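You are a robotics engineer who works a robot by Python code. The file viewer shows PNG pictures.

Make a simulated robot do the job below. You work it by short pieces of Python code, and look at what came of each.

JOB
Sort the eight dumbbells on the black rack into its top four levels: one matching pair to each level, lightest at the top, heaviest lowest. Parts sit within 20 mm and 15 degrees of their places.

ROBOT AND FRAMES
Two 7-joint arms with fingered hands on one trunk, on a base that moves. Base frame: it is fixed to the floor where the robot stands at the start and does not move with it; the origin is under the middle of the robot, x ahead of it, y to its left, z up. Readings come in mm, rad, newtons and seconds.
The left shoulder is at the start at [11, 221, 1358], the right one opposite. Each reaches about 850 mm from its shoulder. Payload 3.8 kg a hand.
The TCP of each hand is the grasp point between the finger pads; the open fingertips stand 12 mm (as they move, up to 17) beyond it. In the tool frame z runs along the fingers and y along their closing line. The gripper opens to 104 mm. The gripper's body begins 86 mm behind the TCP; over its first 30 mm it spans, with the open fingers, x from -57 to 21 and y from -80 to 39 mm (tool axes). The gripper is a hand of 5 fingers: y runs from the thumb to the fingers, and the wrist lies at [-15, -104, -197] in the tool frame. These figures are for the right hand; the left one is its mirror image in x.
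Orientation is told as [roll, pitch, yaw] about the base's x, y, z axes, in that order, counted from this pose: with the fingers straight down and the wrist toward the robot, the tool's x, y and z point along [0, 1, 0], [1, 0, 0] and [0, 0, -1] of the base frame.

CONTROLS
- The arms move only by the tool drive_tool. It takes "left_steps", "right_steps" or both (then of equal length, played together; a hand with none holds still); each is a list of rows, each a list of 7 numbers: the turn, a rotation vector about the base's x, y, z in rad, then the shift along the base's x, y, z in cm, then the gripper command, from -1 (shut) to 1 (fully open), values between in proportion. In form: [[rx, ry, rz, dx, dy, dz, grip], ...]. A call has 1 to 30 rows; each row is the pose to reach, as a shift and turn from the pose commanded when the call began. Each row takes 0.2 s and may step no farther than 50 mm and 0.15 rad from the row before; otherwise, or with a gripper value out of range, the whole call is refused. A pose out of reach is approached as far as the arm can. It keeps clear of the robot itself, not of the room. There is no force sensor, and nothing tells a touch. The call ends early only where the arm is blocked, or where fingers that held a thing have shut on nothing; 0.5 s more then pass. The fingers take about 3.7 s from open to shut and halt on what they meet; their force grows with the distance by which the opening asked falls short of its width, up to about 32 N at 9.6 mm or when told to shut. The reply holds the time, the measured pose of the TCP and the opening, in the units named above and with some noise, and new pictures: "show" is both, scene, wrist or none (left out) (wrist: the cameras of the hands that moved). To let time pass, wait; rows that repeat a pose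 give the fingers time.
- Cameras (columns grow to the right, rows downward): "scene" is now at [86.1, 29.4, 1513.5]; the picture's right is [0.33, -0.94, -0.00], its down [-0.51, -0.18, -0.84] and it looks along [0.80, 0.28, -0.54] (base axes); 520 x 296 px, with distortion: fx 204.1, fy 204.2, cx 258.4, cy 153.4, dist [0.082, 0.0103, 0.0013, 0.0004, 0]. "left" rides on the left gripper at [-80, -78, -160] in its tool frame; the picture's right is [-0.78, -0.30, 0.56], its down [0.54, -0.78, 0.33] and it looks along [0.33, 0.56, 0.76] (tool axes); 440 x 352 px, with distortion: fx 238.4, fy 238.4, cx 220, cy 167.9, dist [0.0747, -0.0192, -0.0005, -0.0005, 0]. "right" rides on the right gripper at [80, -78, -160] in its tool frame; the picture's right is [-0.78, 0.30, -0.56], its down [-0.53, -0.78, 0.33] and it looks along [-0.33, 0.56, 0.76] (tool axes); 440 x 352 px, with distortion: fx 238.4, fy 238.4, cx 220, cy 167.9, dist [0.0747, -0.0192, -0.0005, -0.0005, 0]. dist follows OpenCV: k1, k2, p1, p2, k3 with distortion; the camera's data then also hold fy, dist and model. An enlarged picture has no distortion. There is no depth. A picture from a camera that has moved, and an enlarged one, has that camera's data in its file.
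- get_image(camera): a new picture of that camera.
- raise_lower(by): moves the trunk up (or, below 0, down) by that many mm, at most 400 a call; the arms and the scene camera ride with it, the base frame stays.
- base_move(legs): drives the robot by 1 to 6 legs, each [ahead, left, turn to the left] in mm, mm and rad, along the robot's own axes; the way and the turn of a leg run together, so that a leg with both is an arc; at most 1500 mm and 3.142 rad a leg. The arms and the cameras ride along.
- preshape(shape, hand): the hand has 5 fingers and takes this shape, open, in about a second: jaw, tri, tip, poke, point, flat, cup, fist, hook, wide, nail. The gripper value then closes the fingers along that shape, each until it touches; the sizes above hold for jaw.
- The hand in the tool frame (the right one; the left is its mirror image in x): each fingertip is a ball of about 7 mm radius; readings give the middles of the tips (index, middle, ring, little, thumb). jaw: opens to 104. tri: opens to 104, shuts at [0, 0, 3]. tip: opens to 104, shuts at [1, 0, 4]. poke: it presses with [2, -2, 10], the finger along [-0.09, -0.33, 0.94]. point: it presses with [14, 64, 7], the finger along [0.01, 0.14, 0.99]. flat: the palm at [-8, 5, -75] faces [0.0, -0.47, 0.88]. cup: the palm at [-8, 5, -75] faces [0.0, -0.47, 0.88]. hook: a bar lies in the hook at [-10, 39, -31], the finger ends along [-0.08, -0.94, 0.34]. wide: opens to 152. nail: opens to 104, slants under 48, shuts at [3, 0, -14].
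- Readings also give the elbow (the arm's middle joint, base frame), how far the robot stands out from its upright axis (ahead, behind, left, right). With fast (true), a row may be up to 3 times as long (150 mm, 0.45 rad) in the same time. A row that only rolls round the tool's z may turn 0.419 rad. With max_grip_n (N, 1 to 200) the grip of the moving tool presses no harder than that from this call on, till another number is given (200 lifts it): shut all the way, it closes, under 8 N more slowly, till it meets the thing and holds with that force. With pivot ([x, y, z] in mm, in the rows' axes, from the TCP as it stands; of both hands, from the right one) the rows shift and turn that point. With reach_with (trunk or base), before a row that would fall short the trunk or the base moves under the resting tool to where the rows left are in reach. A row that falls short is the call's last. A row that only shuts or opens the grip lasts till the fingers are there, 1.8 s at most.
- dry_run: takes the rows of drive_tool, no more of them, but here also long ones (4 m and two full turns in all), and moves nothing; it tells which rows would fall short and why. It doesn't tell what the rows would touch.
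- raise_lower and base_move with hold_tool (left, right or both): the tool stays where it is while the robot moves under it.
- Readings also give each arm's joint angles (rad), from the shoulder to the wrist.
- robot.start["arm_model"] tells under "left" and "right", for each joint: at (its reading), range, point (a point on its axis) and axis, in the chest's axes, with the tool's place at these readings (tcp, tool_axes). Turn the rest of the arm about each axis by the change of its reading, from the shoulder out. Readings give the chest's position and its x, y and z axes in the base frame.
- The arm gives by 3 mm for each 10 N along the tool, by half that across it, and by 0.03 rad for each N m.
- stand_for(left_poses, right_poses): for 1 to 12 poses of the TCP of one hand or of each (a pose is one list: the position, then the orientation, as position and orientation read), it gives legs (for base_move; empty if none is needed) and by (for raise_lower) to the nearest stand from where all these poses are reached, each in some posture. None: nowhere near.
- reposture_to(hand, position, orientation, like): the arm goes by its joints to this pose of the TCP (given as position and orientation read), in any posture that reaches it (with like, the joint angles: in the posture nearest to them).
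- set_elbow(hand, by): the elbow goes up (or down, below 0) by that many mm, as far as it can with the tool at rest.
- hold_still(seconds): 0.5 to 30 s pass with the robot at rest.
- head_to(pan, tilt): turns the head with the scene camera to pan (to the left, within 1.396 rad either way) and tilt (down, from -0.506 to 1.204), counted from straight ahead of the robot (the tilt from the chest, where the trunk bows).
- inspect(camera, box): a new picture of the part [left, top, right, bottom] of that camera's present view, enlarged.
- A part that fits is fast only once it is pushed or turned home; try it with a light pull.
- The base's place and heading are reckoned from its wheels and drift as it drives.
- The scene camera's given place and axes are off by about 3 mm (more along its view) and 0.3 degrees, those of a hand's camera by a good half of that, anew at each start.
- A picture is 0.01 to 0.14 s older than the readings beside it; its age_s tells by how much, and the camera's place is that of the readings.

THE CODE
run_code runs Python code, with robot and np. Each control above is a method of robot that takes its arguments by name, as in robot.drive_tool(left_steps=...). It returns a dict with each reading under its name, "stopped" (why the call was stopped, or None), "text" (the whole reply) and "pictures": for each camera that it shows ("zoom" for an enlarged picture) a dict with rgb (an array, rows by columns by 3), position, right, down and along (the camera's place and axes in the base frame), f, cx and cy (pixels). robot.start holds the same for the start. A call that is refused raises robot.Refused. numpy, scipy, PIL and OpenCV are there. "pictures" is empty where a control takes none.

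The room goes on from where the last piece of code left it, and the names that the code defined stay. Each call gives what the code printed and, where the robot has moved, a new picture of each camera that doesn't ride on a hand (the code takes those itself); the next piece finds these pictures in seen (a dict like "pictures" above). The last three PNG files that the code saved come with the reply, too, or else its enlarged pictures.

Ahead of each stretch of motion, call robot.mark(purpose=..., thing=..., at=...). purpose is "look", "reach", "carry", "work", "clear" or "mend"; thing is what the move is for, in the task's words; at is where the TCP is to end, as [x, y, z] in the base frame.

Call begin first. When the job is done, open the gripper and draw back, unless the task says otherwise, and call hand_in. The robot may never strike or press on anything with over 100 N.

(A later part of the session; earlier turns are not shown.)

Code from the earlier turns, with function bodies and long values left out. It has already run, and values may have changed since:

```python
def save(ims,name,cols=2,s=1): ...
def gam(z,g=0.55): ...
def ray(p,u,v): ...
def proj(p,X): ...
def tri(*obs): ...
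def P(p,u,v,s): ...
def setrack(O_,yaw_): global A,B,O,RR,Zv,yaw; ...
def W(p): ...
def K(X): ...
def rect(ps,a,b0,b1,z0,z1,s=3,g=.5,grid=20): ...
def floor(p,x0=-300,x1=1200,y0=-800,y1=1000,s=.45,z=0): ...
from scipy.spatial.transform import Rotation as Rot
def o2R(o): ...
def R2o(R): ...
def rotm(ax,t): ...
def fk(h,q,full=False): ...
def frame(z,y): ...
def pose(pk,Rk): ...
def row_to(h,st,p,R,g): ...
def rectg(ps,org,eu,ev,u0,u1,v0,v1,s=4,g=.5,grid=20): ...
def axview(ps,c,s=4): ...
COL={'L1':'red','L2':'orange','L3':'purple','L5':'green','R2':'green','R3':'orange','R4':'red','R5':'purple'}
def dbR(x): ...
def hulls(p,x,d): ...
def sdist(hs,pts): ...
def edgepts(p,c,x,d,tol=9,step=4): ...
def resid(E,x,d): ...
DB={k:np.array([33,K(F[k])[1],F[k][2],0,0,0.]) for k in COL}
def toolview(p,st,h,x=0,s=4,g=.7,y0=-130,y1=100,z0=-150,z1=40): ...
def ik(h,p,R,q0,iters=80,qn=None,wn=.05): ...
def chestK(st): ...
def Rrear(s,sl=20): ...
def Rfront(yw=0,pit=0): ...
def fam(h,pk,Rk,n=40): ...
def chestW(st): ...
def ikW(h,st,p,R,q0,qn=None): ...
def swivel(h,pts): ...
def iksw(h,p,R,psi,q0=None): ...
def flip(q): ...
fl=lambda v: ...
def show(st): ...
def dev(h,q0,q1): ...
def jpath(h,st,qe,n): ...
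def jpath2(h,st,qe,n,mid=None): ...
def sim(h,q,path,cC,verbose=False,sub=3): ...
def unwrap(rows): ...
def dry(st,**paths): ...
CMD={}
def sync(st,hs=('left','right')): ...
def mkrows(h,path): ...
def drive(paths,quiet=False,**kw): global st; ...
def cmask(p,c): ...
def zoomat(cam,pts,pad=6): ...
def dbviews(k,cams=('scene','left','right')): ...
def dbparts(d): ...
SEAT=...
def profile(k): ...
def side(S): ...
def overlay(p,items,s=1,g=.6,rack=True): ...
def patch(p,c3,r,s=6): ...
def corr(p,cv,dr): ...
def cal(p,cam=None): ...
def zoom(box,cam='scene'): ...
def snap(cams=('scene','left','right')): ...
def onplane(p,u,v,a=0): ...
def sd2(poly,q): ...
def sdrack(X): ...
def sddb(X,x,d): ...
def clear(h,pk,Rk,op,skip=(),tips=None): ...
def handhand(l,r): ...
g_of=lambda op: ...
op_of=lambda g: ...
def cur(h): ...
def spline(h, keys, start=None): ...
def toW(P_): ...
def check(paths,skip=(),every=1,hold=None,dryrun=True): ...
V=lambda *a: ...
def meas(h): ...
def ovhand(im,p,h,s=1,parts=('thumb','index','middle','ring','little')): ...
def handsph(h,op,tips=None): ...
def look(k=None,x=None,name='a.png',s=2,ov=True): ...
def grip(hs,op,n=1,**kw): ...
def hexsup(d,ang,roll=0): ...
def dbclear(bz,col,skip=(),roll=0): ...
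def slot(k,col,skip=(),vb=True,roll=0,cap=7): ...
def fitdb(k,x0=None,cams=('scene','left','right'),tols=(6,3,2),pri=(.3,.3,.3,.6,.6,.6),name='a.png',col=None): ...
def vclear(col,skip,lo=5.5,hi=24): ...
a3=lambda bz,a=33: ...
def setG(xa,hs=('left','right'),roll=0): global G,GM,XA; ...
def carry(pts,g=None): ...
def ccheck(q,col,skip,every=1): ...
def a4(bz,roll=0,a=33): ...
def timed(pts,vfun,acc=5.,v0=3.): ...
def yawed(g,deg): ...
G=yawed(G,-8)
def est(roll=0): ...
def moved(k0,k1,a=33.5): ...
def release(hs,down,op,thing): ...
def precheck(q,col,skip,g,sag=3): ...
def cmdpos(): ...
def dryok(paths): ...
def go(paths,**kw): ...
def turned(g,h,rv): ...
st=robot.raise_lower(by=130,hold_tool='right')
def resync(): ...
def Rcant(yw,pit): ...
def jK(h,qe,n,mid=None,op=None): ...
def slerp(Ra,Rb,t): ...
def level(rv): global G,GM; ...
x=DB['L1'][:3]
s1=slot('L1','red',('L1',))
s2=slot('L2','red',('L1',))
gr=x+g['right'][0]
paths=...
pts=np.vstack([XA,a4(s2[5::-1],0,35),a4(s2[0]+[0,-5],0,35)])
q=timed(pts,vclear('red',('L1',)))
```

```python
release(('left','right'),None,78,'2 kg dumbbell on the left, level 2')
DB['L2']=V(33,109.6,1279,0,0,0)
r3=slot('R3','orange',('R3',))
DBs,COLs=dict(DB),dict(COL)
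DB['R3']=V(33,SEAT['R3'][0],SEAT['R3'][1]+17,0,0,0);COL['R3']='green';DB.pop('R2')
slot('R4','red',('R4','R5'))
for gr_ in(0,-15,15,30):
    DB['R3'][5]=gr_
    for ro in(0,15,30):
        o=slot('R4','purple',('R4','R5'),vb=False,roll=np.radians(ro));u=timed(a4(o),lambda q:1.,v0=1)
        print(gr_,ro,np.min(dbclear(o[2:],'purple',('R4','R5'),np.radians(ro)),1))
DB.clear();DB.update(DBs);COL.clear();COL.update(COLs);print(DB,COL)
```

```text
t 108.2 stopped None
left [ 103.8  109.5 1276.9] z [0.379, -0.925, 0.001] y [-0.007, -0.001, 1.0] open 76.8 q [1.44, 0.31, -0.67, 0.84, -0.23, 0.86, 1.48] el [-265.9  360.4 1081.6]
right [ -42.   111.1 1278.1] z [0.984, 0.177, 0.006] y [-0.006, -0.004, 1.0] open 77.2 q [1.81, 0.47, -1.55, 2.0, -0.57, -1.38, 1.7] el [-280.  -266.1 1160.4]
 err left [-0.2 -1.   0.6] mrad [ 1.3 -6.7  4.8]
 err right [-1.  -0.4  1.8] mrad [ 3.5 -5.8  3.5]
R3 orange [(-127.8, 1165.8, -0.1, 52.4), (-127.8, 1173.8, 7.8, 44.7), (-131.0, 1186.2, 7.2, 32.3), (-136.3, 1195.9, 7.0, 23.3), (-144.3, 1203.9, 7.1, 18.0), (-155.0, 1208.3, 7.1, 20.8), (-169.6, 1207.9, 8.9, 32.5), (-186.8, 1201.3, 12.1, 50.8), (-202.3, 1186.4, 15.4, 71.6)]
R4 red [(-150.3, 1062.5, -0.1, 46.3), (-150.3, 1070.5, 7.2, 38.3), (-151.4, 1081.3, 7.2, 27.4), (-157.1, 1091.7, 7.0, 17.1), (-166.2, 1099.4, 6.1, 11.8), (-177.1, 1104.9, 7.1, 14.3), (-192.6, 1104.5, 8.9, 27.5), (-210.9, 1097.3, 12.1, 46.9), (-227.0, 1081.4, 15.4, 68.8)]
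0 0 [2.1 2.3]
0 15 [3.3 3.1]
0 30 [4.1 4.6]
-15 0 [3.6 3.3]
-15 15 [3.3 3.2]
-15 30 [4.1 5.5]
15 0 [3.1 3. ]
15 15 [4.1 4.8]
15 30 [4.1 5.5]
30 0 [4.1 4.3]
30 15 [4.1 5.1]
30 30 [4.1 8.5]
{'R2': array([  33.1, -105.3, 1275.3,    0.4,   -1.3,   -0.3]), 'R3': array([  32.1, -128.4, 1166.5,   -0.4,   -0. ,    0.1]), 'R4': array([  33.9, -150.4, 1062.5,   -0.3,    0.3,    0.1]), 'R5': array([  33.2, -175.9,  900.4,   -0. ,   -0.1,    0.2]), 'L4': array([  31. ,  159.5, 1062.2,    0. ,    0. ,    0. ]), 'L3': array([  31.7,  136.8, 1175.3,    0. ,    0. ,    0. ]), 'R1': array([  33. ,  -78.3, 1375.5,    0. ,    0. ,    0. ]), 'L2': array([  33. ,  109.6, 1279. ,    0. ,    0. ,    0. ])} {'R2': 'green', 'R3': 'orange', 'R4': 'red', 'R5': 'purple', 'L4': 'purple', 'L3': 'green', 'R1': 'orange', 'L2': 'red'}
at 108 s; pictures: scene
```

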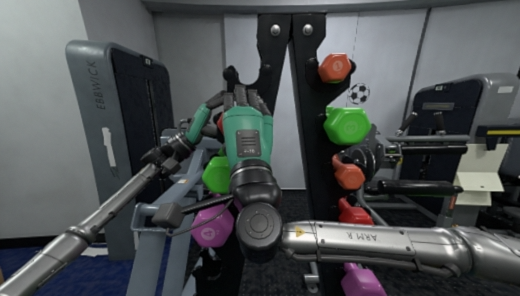

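```python
x=DB['R3'][:3];g={'right':(V(-64,2.5,0),Rcant(15,12))};gp=x+g['right'][0];Rb=g['right'][1]
s1=slot('L1','orange',('R3',),vb=False)
arc=[(-190,1226),(-192,1290),(-172,1400),(-130,1485),(-60,1522),(40,1524),(100,1503),(113,1462),(107,1424)]
pts=np.vstack([a4(r3[:7]),a4(arc),a4(s1[3::-1])]);qo=timed(pts,vclear('orange',('R3',),hi=32));precheck(qo,'orange',('R3',),g,2.5)
pl0,Rl0,_=cur('left');pr0,Rr0,_=cur('right')
paths={'left':spline('left',[(5,pl0+V(-8,50,3),Rl0,78),(12,V(10,260,1290),Rrear(1,38),84),(20,V(-40,290,1300),Rrear(1,45),90)]),
'right':spline('right',[(4,pr0+V(-32,-22,2),Rr0,78),(10,V(-88,-25,1215),slerp(Rr0,Rb,.6),72),(15,gp+V(-40,16,2),Rb,66),(20,gp,Rb,66)])}
check(paths,every=2)
print(dryok({'right':paths['right'][1::2]+carry(qo,g)['right'][1::2]})[1])
```

```text
right [((6.8, 5), ('index', 'R2')), ((10.6, 1), ('thumb', 'rack'))]
db min [ 6.5 17.9] rows 39
2  l [102, 123, 1277] (7.6, 'thumb', 'rack') q[1.4, 0.3, -0.7, 0.8, -0.2, 0.9, 1.5] sw41 r [-55, 105, 1277] (9.5, 'index', 'L2') q[1.8, 0.5, -1.5, 2.1, -0.6, -1.4, 1.7] sw97 hh 117
4  l [99, 148, 1278] (15.9, 'thumb', 'L3') q[1.4, 0.4, -0.7, 0.9, -0.2, 0.9, 1.5] sw42 r [-73, 90, 1278] (17.7, 'index', 'L2') q[1.8, 0.6, -1.5, 2.1, -0.5, -1.4, 1.6] sw97 hh 153
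6  l [90, 174, 1280] (21.6, 'thumb', 'rack') q[1.4, 0.5, -0.6, 0.9, -0.2, 0.9, 1.6] sw42 r [-80, 60, 1266] (29.4, 'index', 'L2') q[1.8, 0.7, -1.6, 2.2, -0.6, -1.4, 1.7] sw97 hh 181
8  l [66, 207, 1283] (45.4, 'thumb', 'rack') q[1.3, 0.6, -0.6, 1.2, -0.2, 0.7, 1.6] sw43 r [-86, 17, 1240] (49.0, 'little', 'R2') q[1.7, 0.9, -1.6, 2.3, -0.8, -1.3, 1.8] sw95 hh 222
10  l [34, 239, 1287] (67.7, 'thumb', 'rack') q[1.1, 0.8, -0.5, 1.5, -0.2, 0.6, 1.5] sw45 r [-88, -25, 1215] (27.0, 'ring', 'R2') q[1.7, 1.0, -1.7, 2.3, -1.0, -1.3, 2.0] sw94 hh 272
12  l [10, 260, 1290] (85.0, 'thumb', 'rack') q[1.0, 0.9, -0.4, 1.6, -0.1, 0.5, 1.5] sw46 r [-85, -65, 1192] (16.5, 'ring', 'R2') q[1.6, 1.1, -1.8, 2.3, -1.2, -1.3, 2.2] sw94 hh 318
14  l [-7, 271, 1293] (95.6, 'thumb', 'rack') q[0.9, 0.9, -0.3, 1.7, -0.1, 0.4, 1.5] sw47 r [-76, -100, 1172] (22.1, 'thumb', 'R3') q[1.6, 1.2, -1.8, 2.2, -1.3, -1.3, 2.3] sw95 hh 359
16  l [-23, 281, 1296] (106.2, 'thumb', 'rack') q[0.8, 1.0, -0.2, 1.8, -0.1, 0.4, 1.5] sw48 r [-65, -115, 1168] (11.5, 'thumb', 'R3') q[1.6, 1.2, -1.8, 2.2, -1.4, -1.2, 2.4] sw95 hh 378
18  l [-35, 288, 1299] (115.0, 'thumb', 'rack') q[0.8, 1.0, -0.2, 1.9, -0.1, 0.3, 1.5] sw48 r [-44, -123, 1167] (7.9, 'thumb', 'R3') q[1.6, 1.2, -1.8, 2.1, -1.4, -1.2, 2.5] sw96 hh 390
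20  l [-40, 290, 1300] (118.6, 'thumb', 'rack') q[0.7, 1.0, -0.1, 1.9, -0.1, 0.3, 1.5] sw48 r [-32, -126, 1167] (8.2, 'thumb', 'R3') q[1.6, 1.2, -1.8, 2.0, -1.4, -1.2, 2.5] sw96 hh 396
left min (4.7, 'thumb', 'rack', 1) max step 23 0.054
right min (7.9, 'thumb', 'R3', 18) max step 27 0.03
every row is in reach
every row is in reach
at 108 s; pictures: scene
```

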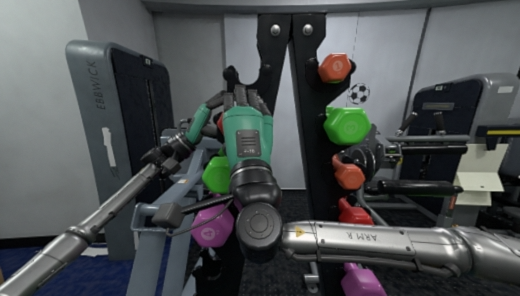

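```python
robot.mark(purpose='reach',thing='1 kg dumbbell on the right, level 3',at=fl(W(gp)))
go(paths);fitdb('R3');fitdb('L2',name='b.png');look('R3',name='c.png')
```

```text
t 113.2 stopped None
left [ -42.2  290.1 1299.1] z [0.71, -0.704, -0.0] y [-0.003, -0.004, 1.0] open 88.1 q [0.73, 1.01, -0.14, 1.9, -0.06, 0.29, 1.48] el [-436.2  530.4 1022.1]
right [ -30.7 -125.1 1168. ] z [0.945, 0.257, 0.204] y [-0.21, -0.003, 0.978] open 66.3 q [1.61, 1.18, -1.78, 2.04, -1.37, -1.22, 2.48] el [-414.5 -413.9 1114.9]
 err left [-2.2  0.1 -0.9] mrad [ 3.5 -3.2  4.4]
 err right [1.1 0.8 1.5] mrad [ 3.6 -2.3 -1.2]
fit R3 [  27.6 -126.  1167.3   -0.7    1.5    0.3] delta [-4.5  2.4  0.7 -0.2  1.5  0.2]
fit L2 [  30.6  107.7 1279.1   -0.2    0.1   -0.5] delta [-2.4 -1.9  0.1 -0.2  0.1 -0.5]
at 113 s; pictures: scene, a.png, b.png, c.png
```

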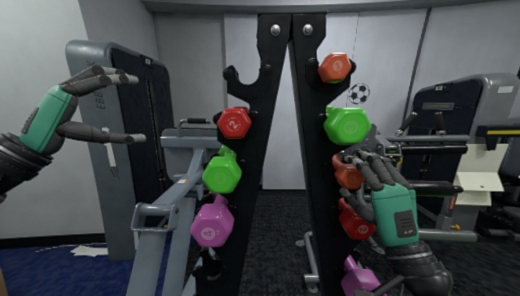

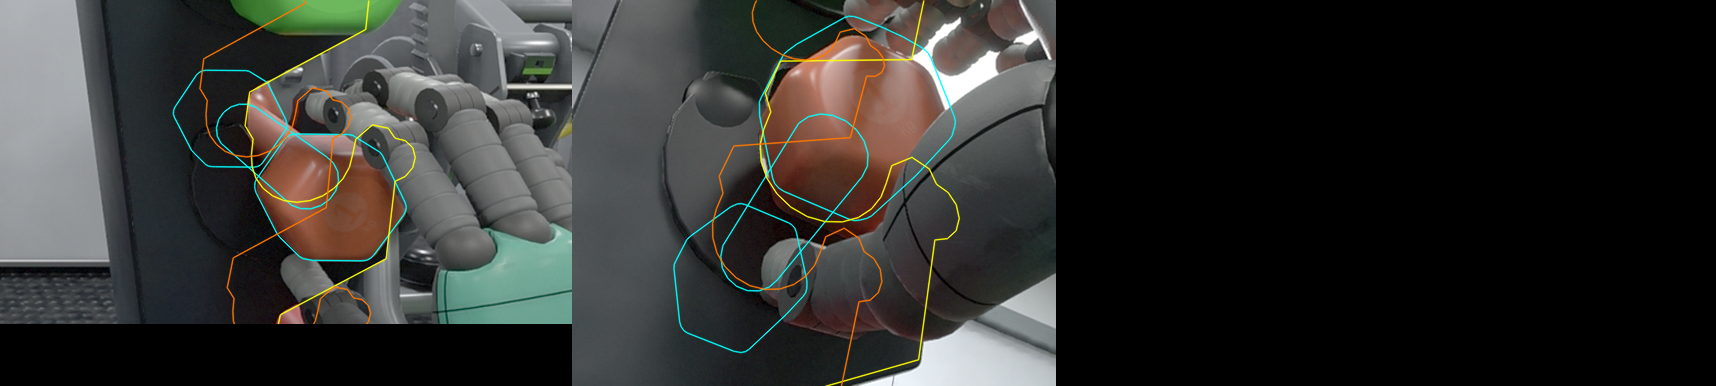

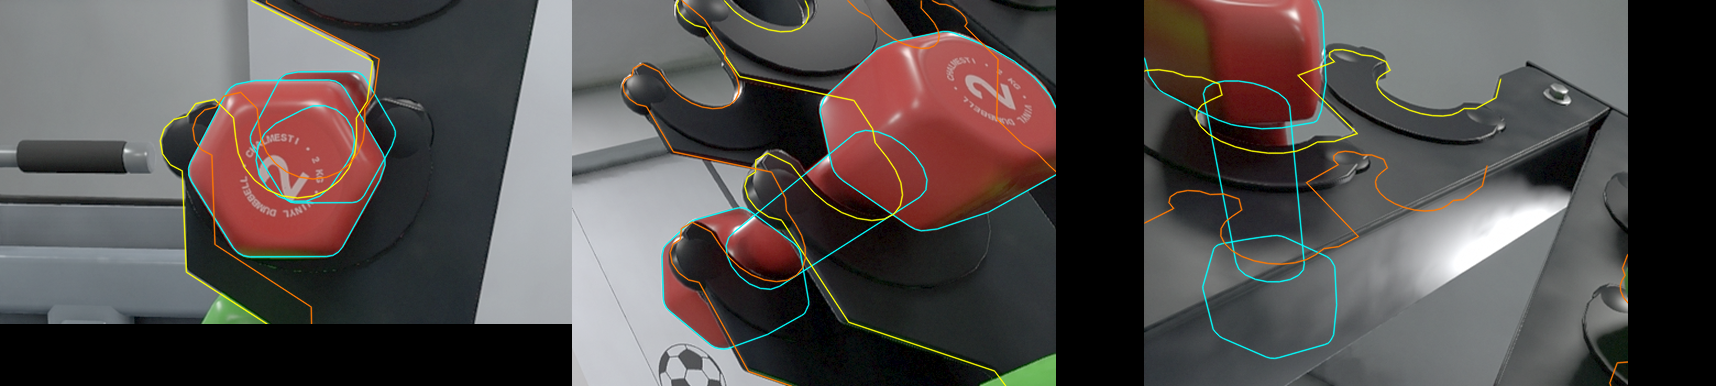

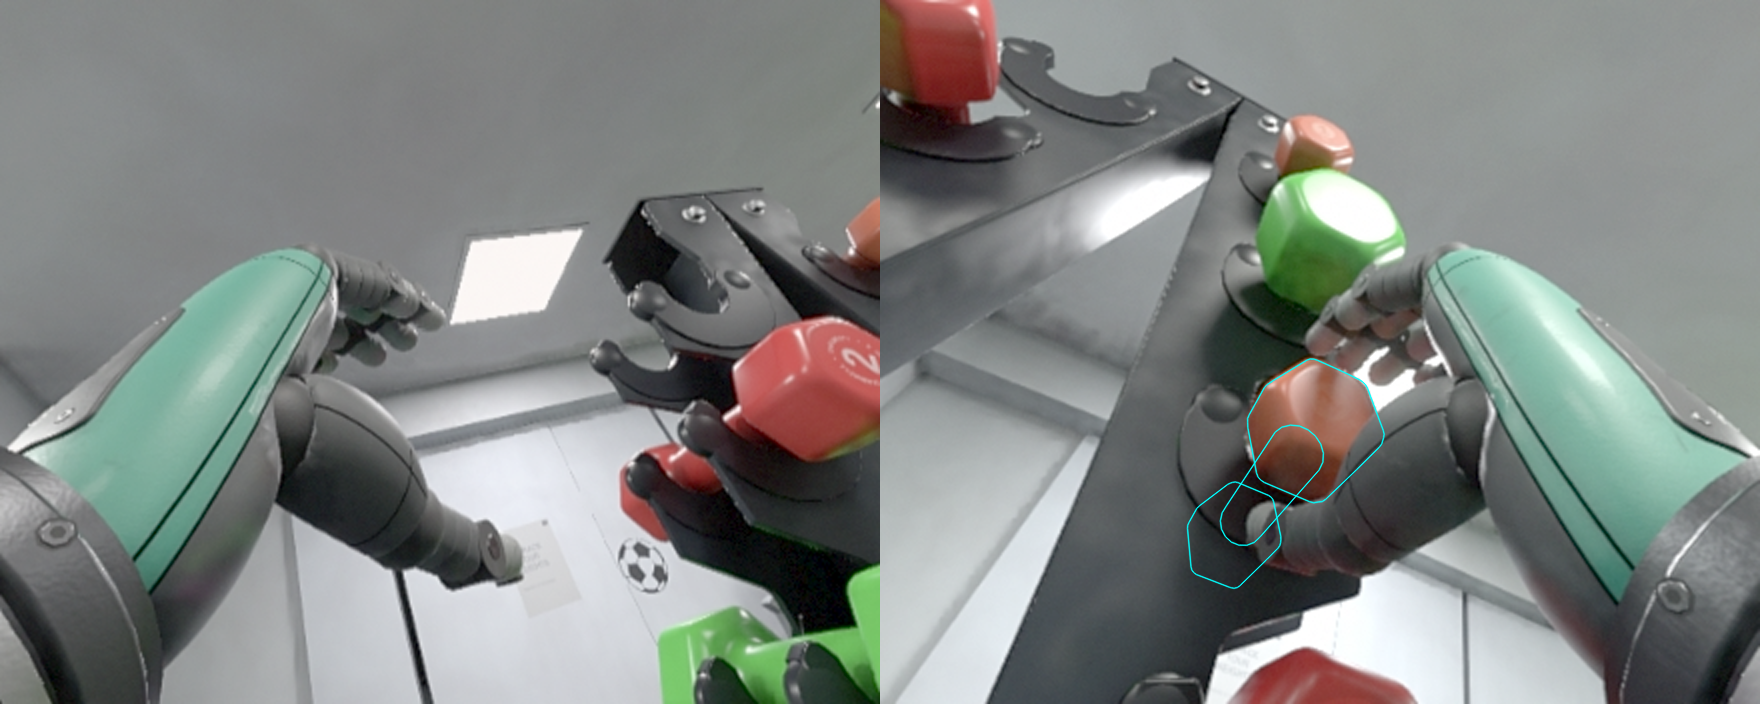

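```python
DB['L2']=V(31.5,108.8,1279,0,0,0)
grip(('right',),0);zr=zoom([165,160,265,260],'right')
setG(x-V(0,0,3.5),('right',));level([0,-2,0])
robot.mark(purpose='carry',thing='1 kg dumbbell to the left cradle of level 1',at=fl(W(V(33,*s1[0])+G['right'][0])))
q=timed(np.vstack([XA,a4(r3[1:3])]),lambda q:7);go(carry(q));print(st['right_fingertips'],q[-1]);est()
x1=fitdb('R3',np.r_[q[-1,:3],0,0,0],pri=(1,.3,.1,.3,.1,.3),tols=(3,2));z1=zoom([165,160,265,260],'right')
save([gam(zr),gam(z1)],'b.png',s=1.5)
```

```text
t 115.6 stopped None
left [ -41.8  289.7 1299.1] z [0.71, -0.704, -0.001] y [-0.003, -0.004, 1.0] open 88.1 q [0.73, 1.01, -0.14, 1.9, -0.06, 0.29, 1.48] el [-432.9  532.7 1021.7]
right [ -31.  -125.  1165.2] z [0.947, 0.256, 0.197] y [-0.202, -0.004, 0.979] open 34.7 q [1.61, 1.18, -1.78, 2.04, -1.36, -1.22, 2.48] el [-417.7 -418.1 1113.4]
 err right [ 0.8  0.8 -1.3] mrad [ 4.3  5.7 -2.2]
right [[6.8, 27.1, 3.6], [-9.8, 27.0, 4.3], [-27.2, 19.5, 1.1], [-43.1, 21.7, -12.0], [0.4, -29.4, 3.6]]
t 117.4 stopped None
left [ -38.9  290.4 1300.1] z [0.713, -0.701, -0.001] y [-0.002, -0.004, 1.0] open 88.1 q [0.73, 1.01, -0.14, 1.9, -0.06, 0.29, 1.48] el [-432.9  532.7 1021.7]
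right [ -31.2 -128.1 1188.4] z [0.938, 0.259, 0.232] y [-0.239, -0.004, 0.971] open 33.7 q [1.63, 1.19, -1.75, 2.04, -1.37, -1.2, 2.49] el [-419.6 -416.4 1121.1]
 err right [-0.1  0.4  1. ] mrad [3.9 2.6 0.9]
[[7.2, 25.9, 4.6], [-10.3, 25.7, 3.8], [-27.2, 19.5, 1.1], [-43.1, 21.7, -12.0], [3.3, -29.9, 3.1]] [  33.  -131.  1186.2    0. ]
by right [  32.  -131.5 1188.5]
fit R3 [  33.3 -128.4 1187.2    0.7    0.7    2.6] delta [0.3 2.6 1.  0.7 0.7 2.6]
at 117 s; pictures: scene, a.png, b.png
```

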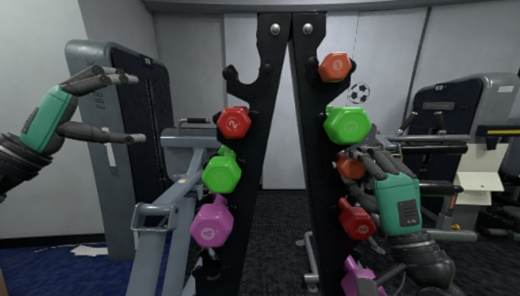

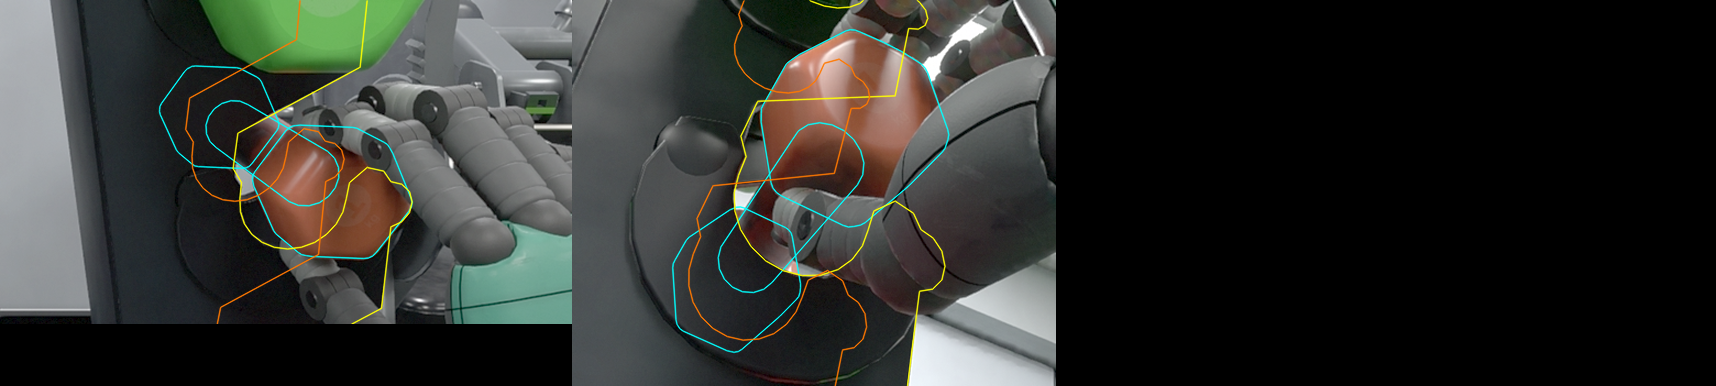

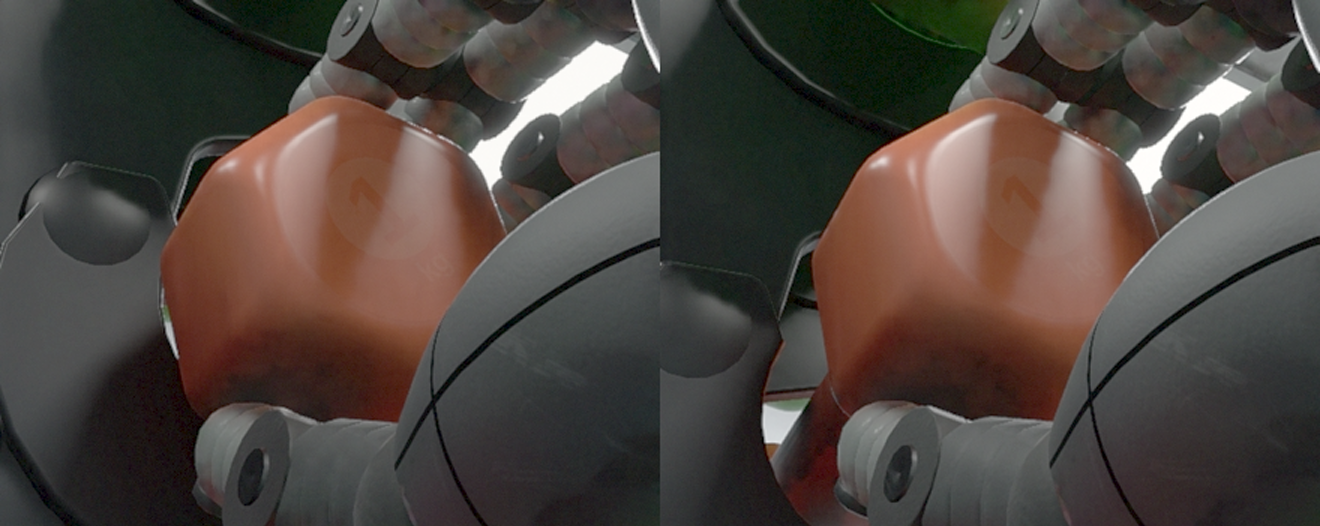

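```python
setG([33,-129.3,1187.2],('right',))
pts=np.vstack([XA,a4(r3[3:7]),a4(arc[:-2]),a4([(113,1460),(107,1424)])]);q=timed(pts,vclear('orange',('R3',),hi=34));print(len(q));ccheck(q,'orange',('R3',),3)
assert len(q)<=30
go(carry(q));print(st['right_fingertips']);est();print(q[-1])
x1=fitdb('R3',np.r_[q[-1,:3],0,0,0],pri=(.3,.3,.1,.3,.1,.3),tols=(4,2))
```

```text
30
1 [  33.  -132.6 1191.5    0. ] [ 7.5 27.2] [(12.8, 'index', 'R2')]
4 [  33.  -149.7 1206.9    0. ] [ 7.  18.1] [(9.3, 'index', 'R2')]
7 [  33.  -175.1 1209.3    0. ] [12.2 36.6] [(10.5, 'thumb', 'rack')]
10 [  33.  -191.7 1261.3    0. ] [26.1 25.7] [(34.1, 'index', 'R2')]
13 [  33.  -184.9 1349.     0. ] [52.1 49. ] [(41.8, 'thumb', 'rack')]
16 [  33.  -155.5 1445.4    0. ] [50.9 55.8] [(34.9, 'thumb', 'rack')]
19 [  33.   -86.  1515.3    0. ] [32.6 93.9] [(19.9, 'thumb', 'rack')]
22 [  33.    13.9 1523.9    0. ] [35.4 99. ] [(19.8, 'thumb', 'rack')]
25 [  33.   103.4 1497.9    0. ] [32.6 99. ] [(39.9, 'thumb', 'rack')]
28 [  33.   111.2 1439.2    0. ] [32. 99.] [(22.2, 'thumb', 'rack')]
30 [  33.  107. 1424.    0.] [23.8 94.2] [(12.4, 'thumb', 'rack')]
6  r [-31, -164, 1208] (10.3, 'thumb', 'rack') q[1.7, 1.3, -1.7, 2.0, -1.4, -1.1, 2.6] sw93 hh 433
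12  r [-31, -190, 1316] (28.5, 'thumb', 'rack') q[1.8, 1.4, -1.6, 2.0, -1.2, -0.9, 2.6] sw87 hh 438
18  r [-31, -114, 1498] (41.9, 'thumb', 'rack') q[2.2, 1.0, -1.5, 1.8, -0.6, -0.7, 2.1] sw85 hh 359
24  r [-31, 81, 1516] (22.0, 'thumb', 'rack') q[2.3, 0.5, -1.5, 1.7, -0.4, -1.0, 1.9] sw106 hh 194
30  r [-31, 108, 1424] (11.8, 'thumb', 'rack') q[2.1, 0.5, -1.6, 1.8, -0.6, -1.1, 1.9] sw107 hh 172
right min (8.1, 'index', 'R2', 3) max step 34 0.0
every row is in reach
t 124.5 stopped None
left [ -40.6  289.2 1298.7] z [0.712, -0.703, -0.001] y [-0.003, -0.004, 1.0] open 88.1 q [0.72, 1.01, -0.14, 1.9, -0.06, 0.29, 1.48] el [-437.8  532.2 1020.2]
right [ -31.4  109.3 1425.1] z [0.935, 0.261, 0.239] y [-0.246, -0.005, 0.969] open 34.3 q [2.13, 0.48, -1.62, 1.78, -0.58, -1.16, 1.92] el [-299.8 -264.3 1248.2]
 err right [-0.3  1.5  0.9] mrad [ 4.2 -4.4  3.9]
[[5.1, 26.0, 3.6], [-10.3, 25.7, 3.8], [-27.2, 19.5, 1.1], [-43.1, 21.7, -12.0], [-0.5, -29.9, 2.9]]
by right [  32.8  108.1 1423.9]
[  33.  107. 1424.    0.]
fit R3 [  33.3  105.2 1425.4   -0.4    0.6    3.5] delta [ 0.3 -1.8  1.4 -0.4  0.6  3.5]
at 124 s; pictures: scene, a.png
```

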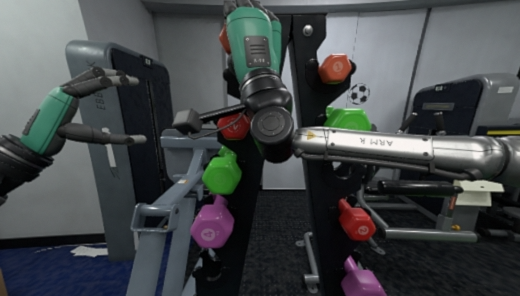

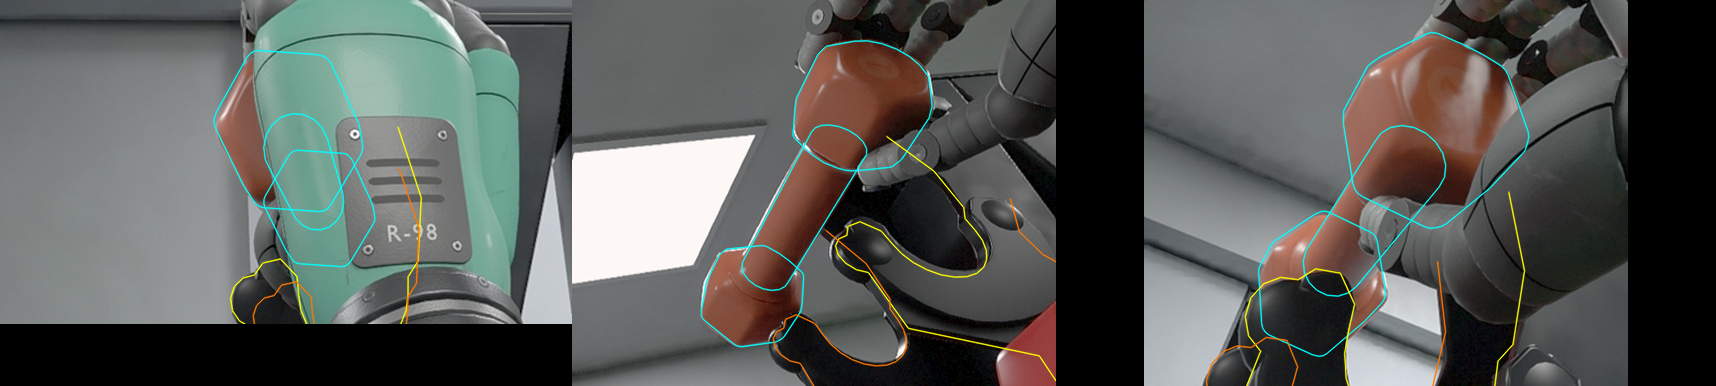

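```python
setG([33.2,106,1425],('right',),roll=3)
pts=np.vstack([XA,a4(s1[3::-1]),a4(s1[0]+[0,-5])]);q=timed(pts,vclear('orange',('R3',)));ccheck(q,'orange',('R3',),3)
go(carry(q));print(st['right_fingertips']);est()
moved('R3','L1',33);xx=fitdb('L1',tols=(4,2))
assert abs(xx[2]-DB['L1'][2])<3
release(('right',),None,66,'1 kg dumbbell on the left, level 1')
```

```text
1 [  33.1  104.2 1420.     2.2] [20.6 89.8] [(11.1, 'thumb', 'rack')]
4 [  33.    91.9 1392.9    0. ] [ 6.5 63.1] [(11.7, 'thumb', 'rack')]
7 [  33.    84.8 1370.6    0. ] [ 5.1 40.8] [(9.9, 'thumb', 'rack')]
9 [  33.    84.8 1360.3    0. ] [-5.1 30.5] [(9.9, 'thumb', 'rack')]
6  r [-31, 87, 1378] (9.7, 'thumb', 'rack') q[2.1, 0.6, -1.7, 1.9, -0.7, -1.2, 1.9] sw106 hh 178
9  r [-31, 87, 1359] (9.7, 'thumb', 'rack') q[2.1, 0.6, -1.7, 1.9, -0.7, -1.2, 2.0] sw106 hh 177
right min (9.7, 'thumb', 'rack', 6) max step 11 0.022
every row is in reach
t 126.7 stopped None
left [ -41.4  289.7 1298.7] z [0.713, -0.701, -0.0] y [-0.002, -0.003, 1.0] open 88.1 q [0.72, 1.01, -0.14, 1.9, -0.06, 0.29, 1.48] el [-437.8  532.2 1020.2]
right [ -33.1   88.  1362.5] z [0.933, 0.273, 0.235] y [-0.256, 0.044, 0.966] open 35.1 q [2.07, 0.58, -1.72, 1.9, -0.72, -1.2, 1.98] el [-306.5 -292.3 1220.8]
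 err right [-1.8  1.5  3. ] mrad [  5.7 -14.3   3.8]
[[7.1, 27.4, 3.7], [-10.3, 28.3, 4.3], [-27.2, 19.5, 1.1], [-43.1, 21.7, -12.0], [-3.8, -29.0, 2.4]]
by right [  31.5   84.7 1362.6]
fit L1 [  29.5   86.5 1366.2    2.3   -1.4   -4. ] delta [-3.5  1.8  0.9  2.3 -1.4 -4. ]
t 128.9 stopped None
left [ -41.6  289.2 1299.2] z [0.711, -0.703, -0.0] y [-0.002, -0.003, 1.0] open 88.1 q [0.72, 1.01, -0.14, 1.9, -0.06, 0.29, 1.48] el [-437.8  532.2 1020.2]
right [ -30.1   87.6 1359.5] z [0.935, 0.274, 0.226] y [-0.247, 0.045, 0.968] open 68.3 q [2.06, 0.58, -1.72, 1.9, -0.72, -1.2, 1.98] el [-305.6 -293.5 1223.5]
 err right [1.1 1.1 0. ] mrad [ 5.  -5.1  4.5]
at 129 s; pictures: scene, a.png
```

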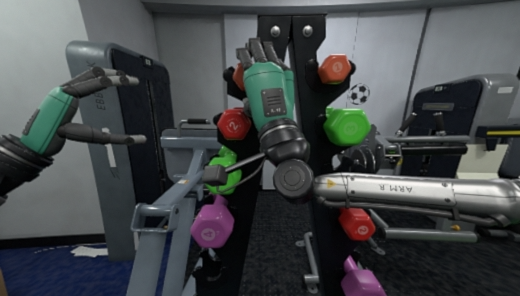

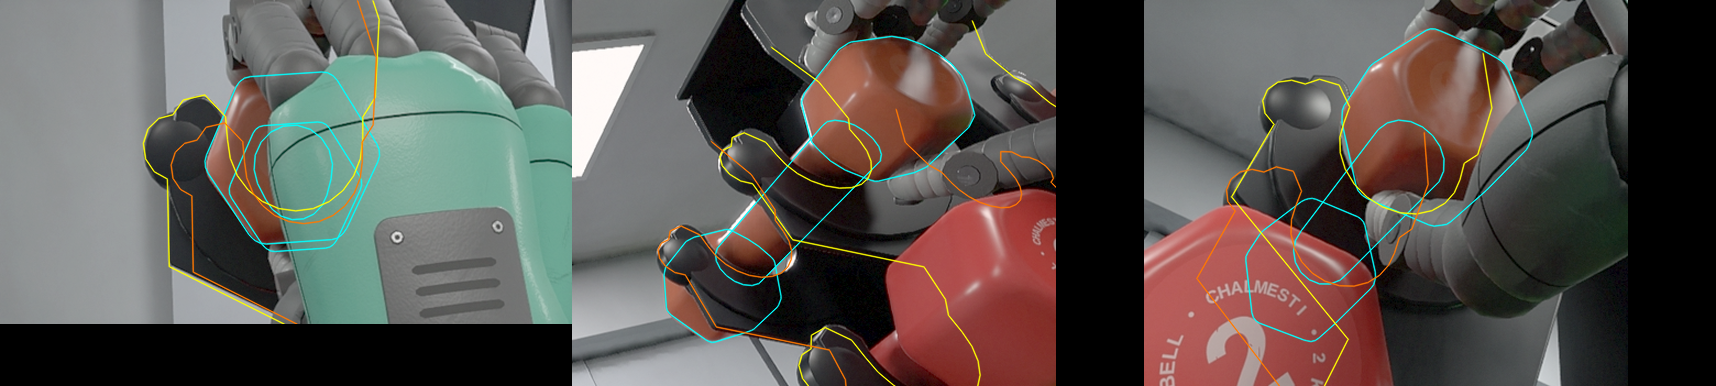

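```python
Rx=lambda d:Rot.from_euler('x',d,degrees=True).as_matrix()
gG={'right':(V(70,-3,0),Rrear(-1,19)),'left':(Rx(60)@V(-78,-4,0),Rx(60)@Rfront(0))}
gR={'right':(V(71,-3,0),Rrear(-1,19)),'left':(Rx(60)@V(-73,-3,0),Rx(60)@Rfront(0))}
gP={'right':(V(71,-6,0),Rrear(-1,14)),'left':(Rx(60)@V(-81,-7,0),Rx(60)@Rfront(0))}
def postures(lst,cp,pitch):
    cR=Rot.from_euler('y',pitch).as_matrix()
    for nm,g_,p_,ro in lst:
        o=''
        for h,psi,q0 in(('right',40,[1.4,.5,-.7,.9,0,1,1.5]),('left',45,[1,.1,-1,1.9,-1.5,-.8,2.2]),('left',15,[1,.1,-1,1.9,-1.5,-.8,2.2])):
            p,R,_=carry([np.r_[p_,ro]],g_)[h][0];q_,e=iksw(h,cR.T@(p-cp),cR.T@R,np.radians(psi),q0);o+=f' {h[0]}{psi} {np.round(q_,2).tolist()}'+(' FAIL' if e>.003 else '')
        print(nm,o)
postures([('R2',gG,[33,-106,1275],0),('R2top',gG,[33,-150,1322],0),('R3',gG,[33,-128,1168],8),('R4',gR,[33,-150,1062],0),('R4out',gR,[33,-222,1140],0)],V(-571,-40,1102),.204)
postures([('R5',gP,[33,-176,900],0),('out',gP,[33,-236,1040],0),('R4m',gP,[33,-165,1100],15),('R4',gP,[33,-150,1062],0)],V(-520,-40,975),.39)
```

```text
R2  r40 [1.56, 0.35, -0.65, 0.83, -0.27, 0.9, 1.62] l45 [1.26, 0.08, -0.66, 2.05, 0.05, -1.0, -0.51] l15 [1.01, -0.32, -0.45, 2.05, 0.01, -1.02, -1.01]
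R2top  r40 [1.7, 0.38, -0.68, 0.69, -0.26, 0.98, 1.71] l45 [1.39, -0.11, -0.65, 1.87, 0.01, -1.05, -0.56] l15 [1.15, -0.49, -0.43, 1.87, -0.1, -1.03, -1.02]
R3  r40 [1.32, 0.36, -0.63, 0.85, -0.05, 1.03, 1.38] l45 [1.04, 0.16, -0.8, 2.11, -0.09, -0.89, -0.54] l15 [0.74, -0.21, -0.59, 2.11, 3.11, 0.87, 2.04]
R4  r40 [1.27, 0.35, -0.63, 0.64, -0.18, 1.26, 1.33] l45 [0.85, 0.22, -0.98, 2.01, -0.63, -0.67, -0.04] l15 [0.51, -0.09, -0.7, 2.01, 2.79, 0.46, 2.41]
R4out  r40 [1.4, 0.46, -0.63, 0.61, -0.18, 1.29, 1.5] l45 [1.05, -0.06, -0.97, 1.83, -0.5, -0.8, -0.19] l15 [0.71, -0.35, -0.75, 1.83, -0.44, -0.62, -0.73]
R5  r40 [1.29, 0.48, -0.59, 0.85, -0.16, 1.32, 1.39] l45 [0.86, 0.15, -1.06, 2.07, -0.83, -0.7, -0.05] l15 [0.49, -0.14, -0.82, 2.07, 2.53, 0.41, 2.48]
out  r40 [1.5, 0.63, -0.61, 0.92, -0.11, 1.22, 1.62] l45 [1.12, -0.24, -0.95, 1.93, -0.53, -0.91, -0.42] l15 [0.74, -0.52, -0.83, 1.93, -0.52, -0.7, -0.91]
R4m  r40 [1.45, 0.5, -0.59, 1.11, 0.11, 0.95, 1.46] l45 [1.26, -0.2, -0.72, 2.1, -0.07, -1.2, -0.91] l15 [0.94, -0.58, -0.62, 2.1, 2.95, 1.14, 1.77]
R4  r40 [1.48, 0.53, -0.6, 1.09, -0.19, 1.0, 1.61] l45 [1.12, -0.05, -0.82, 2.18, -0.29, -0.98, -0.54] l15 [0.78, -0.41, -0.7, 2.18, -0.25, -0.86, -1.07]
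at 129 s; pictures: none, as the robot has not moved
```

```python
DB['L1']=V(31,85.3,1365.7,0,0,0)
pl0,Rl0,_=cur('left');pr0,Rr0,_=cur('right');Rb=gG['left'][1]
PR=spline('right',[(2,pr0+V(-6,-3,6),Rr0,68),(6,pr0+V(-48,-25,10),Rr0,72),(16,V(-112,-50,1340),Rfront(30),90)])
cands=[]
for rv in([0,0,0],[0,10,0],[0,20,0],[0,10,10],[0,-10,0]):
    Rm=Rot.from_rotvec(np.radians(rv)).as_matrix()@slerp(Rl0,Rb,.5)
    P_=spline('left',[(8,V(-100,235,1312),Rm,92),(16,V(-112,130,1325),Rb,94)]);cands.append(P_)
    o=sim('left',st['left_joint angles'],[w[:2] for w in toW(P_)],chestW(st))
    print(rv,np.round(o[-1][0],2).tolist(),[round(v[2]) for v in o[::3]],'q5',[round(float(v[0][4]),1) for v in o[::3]],'q4max',max(v[0][3] for v in o),min(clear('left',*w) for w in P_),dryok({'left':P_,'right':PR})[1][:120])
check({'left':cands[1],'right':PR},every=2)
```

```text
[0, 0, 0] [1.78, 1.06, -1.07, 2.39, 0.34, -0.8, 0.25] [49, 55, 66, 77, 82, 86] q5 [-0.1, -0.1, -0.2, 0.1, 0.3, 0.3] q4max 2.395085792477915 (50.7, 'middle', 'L1') every row is in reach
[0, 10, 0] [2.06, 1.11, -1.36, 2.39, 0.29, -0.76, 0.42] [49, 59, 77, 80, 89, 94] q5 [-0.1, -0.1, 0.1, 0.6, 0.4, 0.3] q4max 2.391311919973347 (49.2, 'middle', 'L1') every row is in reach
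[0, 20, 0] [1.22, 0.68, -0.49, 2.39, -2.7, 0.99, 2.83] [50, 65, 75, 43, 49, 55] q5 [-0.1, -0.1, -1.6, -2.1, -2.5, -2.7] q4max 2.390953158532014 (47.5, 'middle', 'L1') every row is in reach
[0, 10, 10] [1.62, 1.0, -0.9, 2.39, 0.37, -0.84, 0.13] [49, 61, 76, 74, 77, 79] q5 [-0.1, -0.1, 0.4, 0.6, 0.4, 0.4] q4max 2.3989049946598238 (48.4, 'middle', 'L1') every row is in reach
[0, -10, 0] [1.77, 1.05, -1.06, 2.39, 0.34, -0.81, 0.24] [48, 48, 53, 72, 81, 85] q5 [-0.1, -0.2, -0.3, -0.3, 0.3, 0.3] q4max 2.399271452575365 (50.9, 'middle', 'L1') every row is in reach
2  l [-48, 285, 1301] (120.1, 'thumb', 'rack') q[0.7, 1.1, -0.1, 1.9, -0.1, 0.3, 1.5] sw52 r [-37, 84, 1365] (9.0, 'thumb', 'L1') q[2.1, 0.6, -1.7, 1.9, -0.7, -1.2, 2.0] sw107 hh 177
4  l [-68, 272, 1304] (122.2, 'thumb', 'L3') q[0.7, 1.2, -0.1, 2.1, -0.1, 0.2, 1.5] sw59 r [-58, 75, 1368] (7.9, 'thumb', 'L1') q[2.1, 0.6, -1.7, 2.0, -0.7, -1.2, 1.9] sw107 hh 166
6  l [-88, 254, 1308] (112.1, 'index', 'L2') q[0.8, 1.4, -0.2, 2.2, -0.1, 0.0, 1.5] sw71 r [-79, 62, 1369] (22.6, 'thumb', 'L1') q[2.1, 0.7, -1.7, 2.1, -0.6, -1.2, 1.9] sw106 hh 154
8  l [-100, 235, 1312] (94.0, 'index', 'L2') q[2.0, 1.5, -1.3, 2.3, 0.6, -0.1, 0.8] sw78 r [-90, 41, 1366] (43.3, 'thumb', 'L1') q[2.1, 0.8, -1.7, 2.2, -0.6, -1.2, 1.9] sw105 hh 149
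10  l [-105, 208, 1316] (73.9, 'index', 'L2') q[2.0, 1.4, -1.3, 2.3, 0.6, -0.3, 0.7] sw80 r [-99, 12, 1359] (63.0, 'little', 'R1') q[2.1, 1.0, -1.7, 2.3, -0.6, -1.1, 2.0] sw101 hh 145
12  l [-108, 173, 1320] (55.7, 'index', 'L1') q[2.0, 1.3, -1.3, 2.4, 0.4, -0.5, 0.6] sw86 r [-106, -17, 1350] (50.0, 'ring', 'R1') q[2.1, 1.1, -1.7, 2.3, -0.6, -0.9, 2.1] sw97 hh 134
14  l [-111, 143, 1324] (49.2, 'middle', 'L1') q[2.1, 1.2, -1.3, 2.4, 0.3, -0.7, 0.5] sw91 r [-110, -41, 1343] (43.3, 'ring', 'R1') q[2.1, 1.3, -1.7, 2.4, -0.6, -0.8, 2.2] sw93 hh 122
16  l [-112, 130, 1325] (50.9, 'middle', 'L1') q[2.1, 1.1, -1.4, 2.4, 0.3, -0.8, 0.4] sw94 r [-112, -50, 1340] (42.9, 'ring', 'R1') q[2.2, 1.3, -1.7, 2.4, -0.6, -0.7, 2.2] sw91 hh 116
left min (49.2, 'middle', 'L1', 14) max step 18 0.12
right min (5.4, 'index', 'L1', 1) max step 16 0.053
every row is in reach
at 129 s; pictures: scene
```

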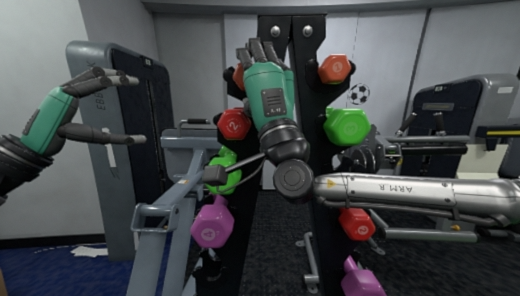

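```python
PL=spline('left',[(5,pl0+V(-4,-1,0),Rl0,88),(16,V(-100,235,1314),Rot.from_rotvec(np.radians([0,-6,0])).as_matrix()@slerp(Rl0,Rb,.5),92),(27,V(-114,90,1327),Rb,94)])
Re=Rrear(-1,30);cands=[]
for t in(.55,.8):
    for pit in(0,10,18,26):
        Rm=slerp(Rr0,Re,t)@Rx(pit)
        P_=spline('right',[(2,pr0+V(-6,-3,6),Rr0,68),(6,pr0+V(-48,-25,10),Rr0,72),(12,V(-108,-70,1358),slerp(Rr0,Rm,.45),84),(19,V(-62,-205,1336),Rm,94),(27,V(45,-222,1327),Re,94)]);cands.append(P_)
        o=sim('right',st['right_joint angles'],[w[:2] for w in toW(P_)],chestW(st))
        print(len(cands)-1,t,pit,np.round(o[-1][0],2).tolist(),[round(v[2]) for v in o[::3]],'q5',[round(float(v[0][4]),1) for v in o[::3]],min(clear('right',*w) for w in P_[4:]),dryok({'left':PL,'right':P_})[1][:120])
```

```text
0 0.55 0 [2.56, 0.88, -2.57, 1.2, -1.74, -1.22, 3.0] [107, 107, 105, 97, 88, 82, 81, 99, 113] q5 [-0.7, -0.7, -0.6, -0.7, -1.0, -1.5, -1.9, -1.8, -1.8] (13.2, 'thumb', 'L1') every row is in reach
1 0.55 10 [2.56, 0.88, -2.57, 1.2, -1.74, -1.22, 3.0] [107, 107, 105, 97, 86, 78, 76, 93, 112] q5 [-0.7, -0.7, -0.6, -0.6, -0.8, -1.5, -2.3, -1.9, -1.8] (13.2, 'thumb', 'L1') every row is in reach
2 0.55 18 [2.56, 0.88, -2.57, 1.2, -1.74, -1.22, 3.0] [107, 107, 106, 97, 85, 76, 71, 93, 111] q5 [-0.7, -0.7, -0.6, -0.6, -0.6, -1.6, -2.9, -2.0, -1.8] (13.2, 'thumb', 'L1') every row is in reach
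3 0.55 26 [2.08, 0.96, -1.92, 1.02, 0.91, 1.1, 1.27] [107, 107, 106, 97, 84, 81, 75, 84, 93] q5 [-0.7, -0.7, -0.6, -0.5, -0.4, -0.3, -0.1, 0.5, 0.8] (13.2, 'thumb', 'L1') every row is in reach
4 0.8 0 [2.56, 0.88, -2.57, 1.2, -1.74, -1.22, 3.0] [107, 107, 105, 96, 86, 81, 88, 99, 113] q5 [-0.7, -0.7, -0.6, -0.7, -1.1, -1.9, -2.0, -1.8, -1.8] (13.2, 'thumb', 'L1') every row is in reach
5 0.8 10 [2.56, 0.88, -2.57, 1.2, -1.74, -1.22, 3.0] [107, 107, 105, 96, 84, 76, 87, 94, 112] q5 [-0.7, -0.7, -0.6, -0.7, -1.0, -2.2, -2.3, -1.9, -1.8] (13.2, 'thumb', 'L1') every row is in reach
6 0.8 18 [2.56, 0.88, -2.57, 1.2, -1.74, -1.22, 3.0] [107, 107, 105, 96, 83, 76, 90, 95, 111] q5 [-0.7, -0.7, -0.6, -0.6, -0.9, -2.7, -2.4, -2.0, -1.8] (13.2, 'thumb', 'L1') every row is in reach
7 0.8 26 [1.29, 0.64, -0.22, 1.02, -0.57, 1.01, 1.9] [107, 107, 105, 96, 82, 58, 47, 37, 26] q5 [-0.7, -0.7, -0.6, -0.5, -0.6, -0.8, -0.7, -0.7, -0.6] (13.2, 'thumb', 'L1') every row is in reach
at 129 s; pictures: scene
```

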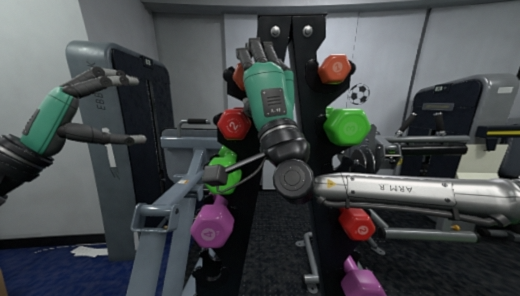

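```python
paths={'right':spline('right',[(2,pr0+V(-6,-3,6),Rr0,68),(5,pr0+V(-45,-22,10),Rr0,72),(9,V(-100,5,1364),slerp(Rr0,Re,.08),80)])}
check(paths,every=9);go(paths)
robot.mark(purpose='reach',thing='3 kg dumbbell on the right, level 2',at=fl(W(DB['R2'][:3]+gG['right'][0])))
st=robot.set_elbow(hand='right',by=-180);show(st)
pr0,Rr0,_=cur('right');cands=[]
for t in(.55,.8):
    for pit in(-6,0,6,12):
        Rm=slerp(Rr0,Re,t)@Rx(pit)
        P_=spline('right',[(6,V(-110,-90,1354),slerp(Rr0,Rm,.45),86),(13,V(-62,-205,1336),Rm,94),(21,V(45,-222,1327),Re,94)]);cands.append(P_)
        o=sim('right',st['right_joint angles'],[w[:2] for w in toW(P_)],chestW(st))
        print(len(cands)-1,t,pit,np.round(o[-1][0],2).tolist(),[round(v[2]) for v in o[::3]],'q5',[round(float(v[0][4]),1) for v in o[::3]],min(clear('right',*w) for w in P_),dryok({'right':P_})[1][:120])
fitdb('L1')
```

```text
9  r [-100, 5, 1364] (66.9, 'little', 'R1') q[2.1, 1.0, -1.7, 2.3, -0.7, -1.1, 2.0] sw101 hh 270
right min (5.3, 'index', 'L1', 1) max step 21 0.022
every row is in reach
t 131.0 stopped None
left [ -42.2  290.8 1299.8] z [0.712, -0.702, -0.0] y [-0.003, -0.003, 1.0] open 88.1 q [0.73, 1.01, -0.14, 1.9, -0.06, 0.29, 1.48] el [-434.1  530.3 1021.5]
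right [-100.     4.6 1362.2] z [0.919, 0.335, 0.206] y [-0.231, 0.035, 0.972] open 81.5 q [2.13, 0.98, -1.7, 2.26, -0.7, -1.09, 2.01] el [-379.3 -385.2 1212.2]
 err right [ 0.  -0.4 -1.8] mrad [ 3.  -5.7  7.5]
t 133.0 stopped None
left [ -42.3  290.8 1299.8] z [0.713, -0.701, -0.0] y [-0.004, -0.004, 1.0] open 88.1 q [0.73, 1.01, -0.14, 1.9, -0.06, 0.29, 1.48] el [-434.1  530.3 1021.5]
right [ -99.4    5.1 1363.9] z [0.922, 0.329, 0.203] y [-0.228, 0.039, 0.973] open 81.6 q [1.17, 0.71, -0.71, 2.26, -0.67, -0.69, 1.4] el [-339.6 -332.9 1035.1]
0 0.55 -6 [1.29, 0.59, -0.14, 1.01, -0.66, 1.03, 1.93] [60, 57, 46, 28, 20, 19, 18] q5 [-0.7, -0.7, -0.8, -0.8, -0.7, -0.7, -0.7] (18.1, 'thumb', 'R2') every row is in reach
1 0.55 0 [1.3, 0.64, -0.22, 1.01, -0.57, 1.01, 1.89] [60, 59, 51, 38, 31, 28, 24] q5 [-0.7, -0.6, -0.7, -0.7, -0.6, -0.6, -0.6] (20.8, 'thumb', 'R2') every row is in reach
2 0.55 6 [1.32, 0.68, -0.3, 1.01, -0.47, 0.99, 1.85] [60, 61, 57, 48, 42, 36, 29] q5 [-0.6, -0.5, -0.5, -0.5, -0.5, -0.5, -0.5] (23.9, 'thumb', 'R2') every row is in reach
3 0.55 12 [1.33, 0.71, -0.38, 1.01, -0.39, 0.98, 1.82] [61, 62, 61, 57, 52, 43, 34] q5 [-0.6, -0.5, -0.4, -0.4, -0.4, -0.4, -0.4] (26.9, 'thumb', 'R2') every row is in reach
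4 0.8 -6 [1.3, 0.62, -0.19, 1.01, -0.6, 1.02, 1.91] [60, 57, 43, 29, 24, 23, 21] q5 [-0.7, -0.7, -0.7, -0.6, -0.6, -0.6, -0.6] (20.0, 'thumb', 'R2') every row is in reach
5 0.8 0 [1.31, 0.66, -0.26, 1.01, -0.52, 1.0, 1.87] [60, 58, 49, 38, 33, 30, 26] q5 [-0.6, -0.6, -0.6, -0.5, -0.5, -0.5, -0.5] (22.6, 'thumb', 'R2') every row is in reach
6 0.8 6 [1.32, 0.69, -0.33, 1.01, -0.44, 0.98, 1.84] [60, 60, 54, 47, 42, 37, 31] q5 [-0.6, -0.5, -0.5, -0.4, -0.4, -0.4, -0.4] (25.5, 'thumb', 'R2') every row is in reach
7 0.8 12 [1.34, 0.72, -0.4, 1.01, -0.36, 0.97, 1.81] [61, 62, 59, 55, 50, 43, 35] q5 [-0.6, -0.5, -0.4, -0.3, -0.3, -0.4, -0.4] (28.3, 'thumb', 'R2') every row is in reach
fit L1 [  30.5   87.  1366.2    3.4    0.6   -4.7] delta [-0.5  1.7  0.5  3.4  0.6 -4.7]
at 133 s; pictures: scene, a.png
```

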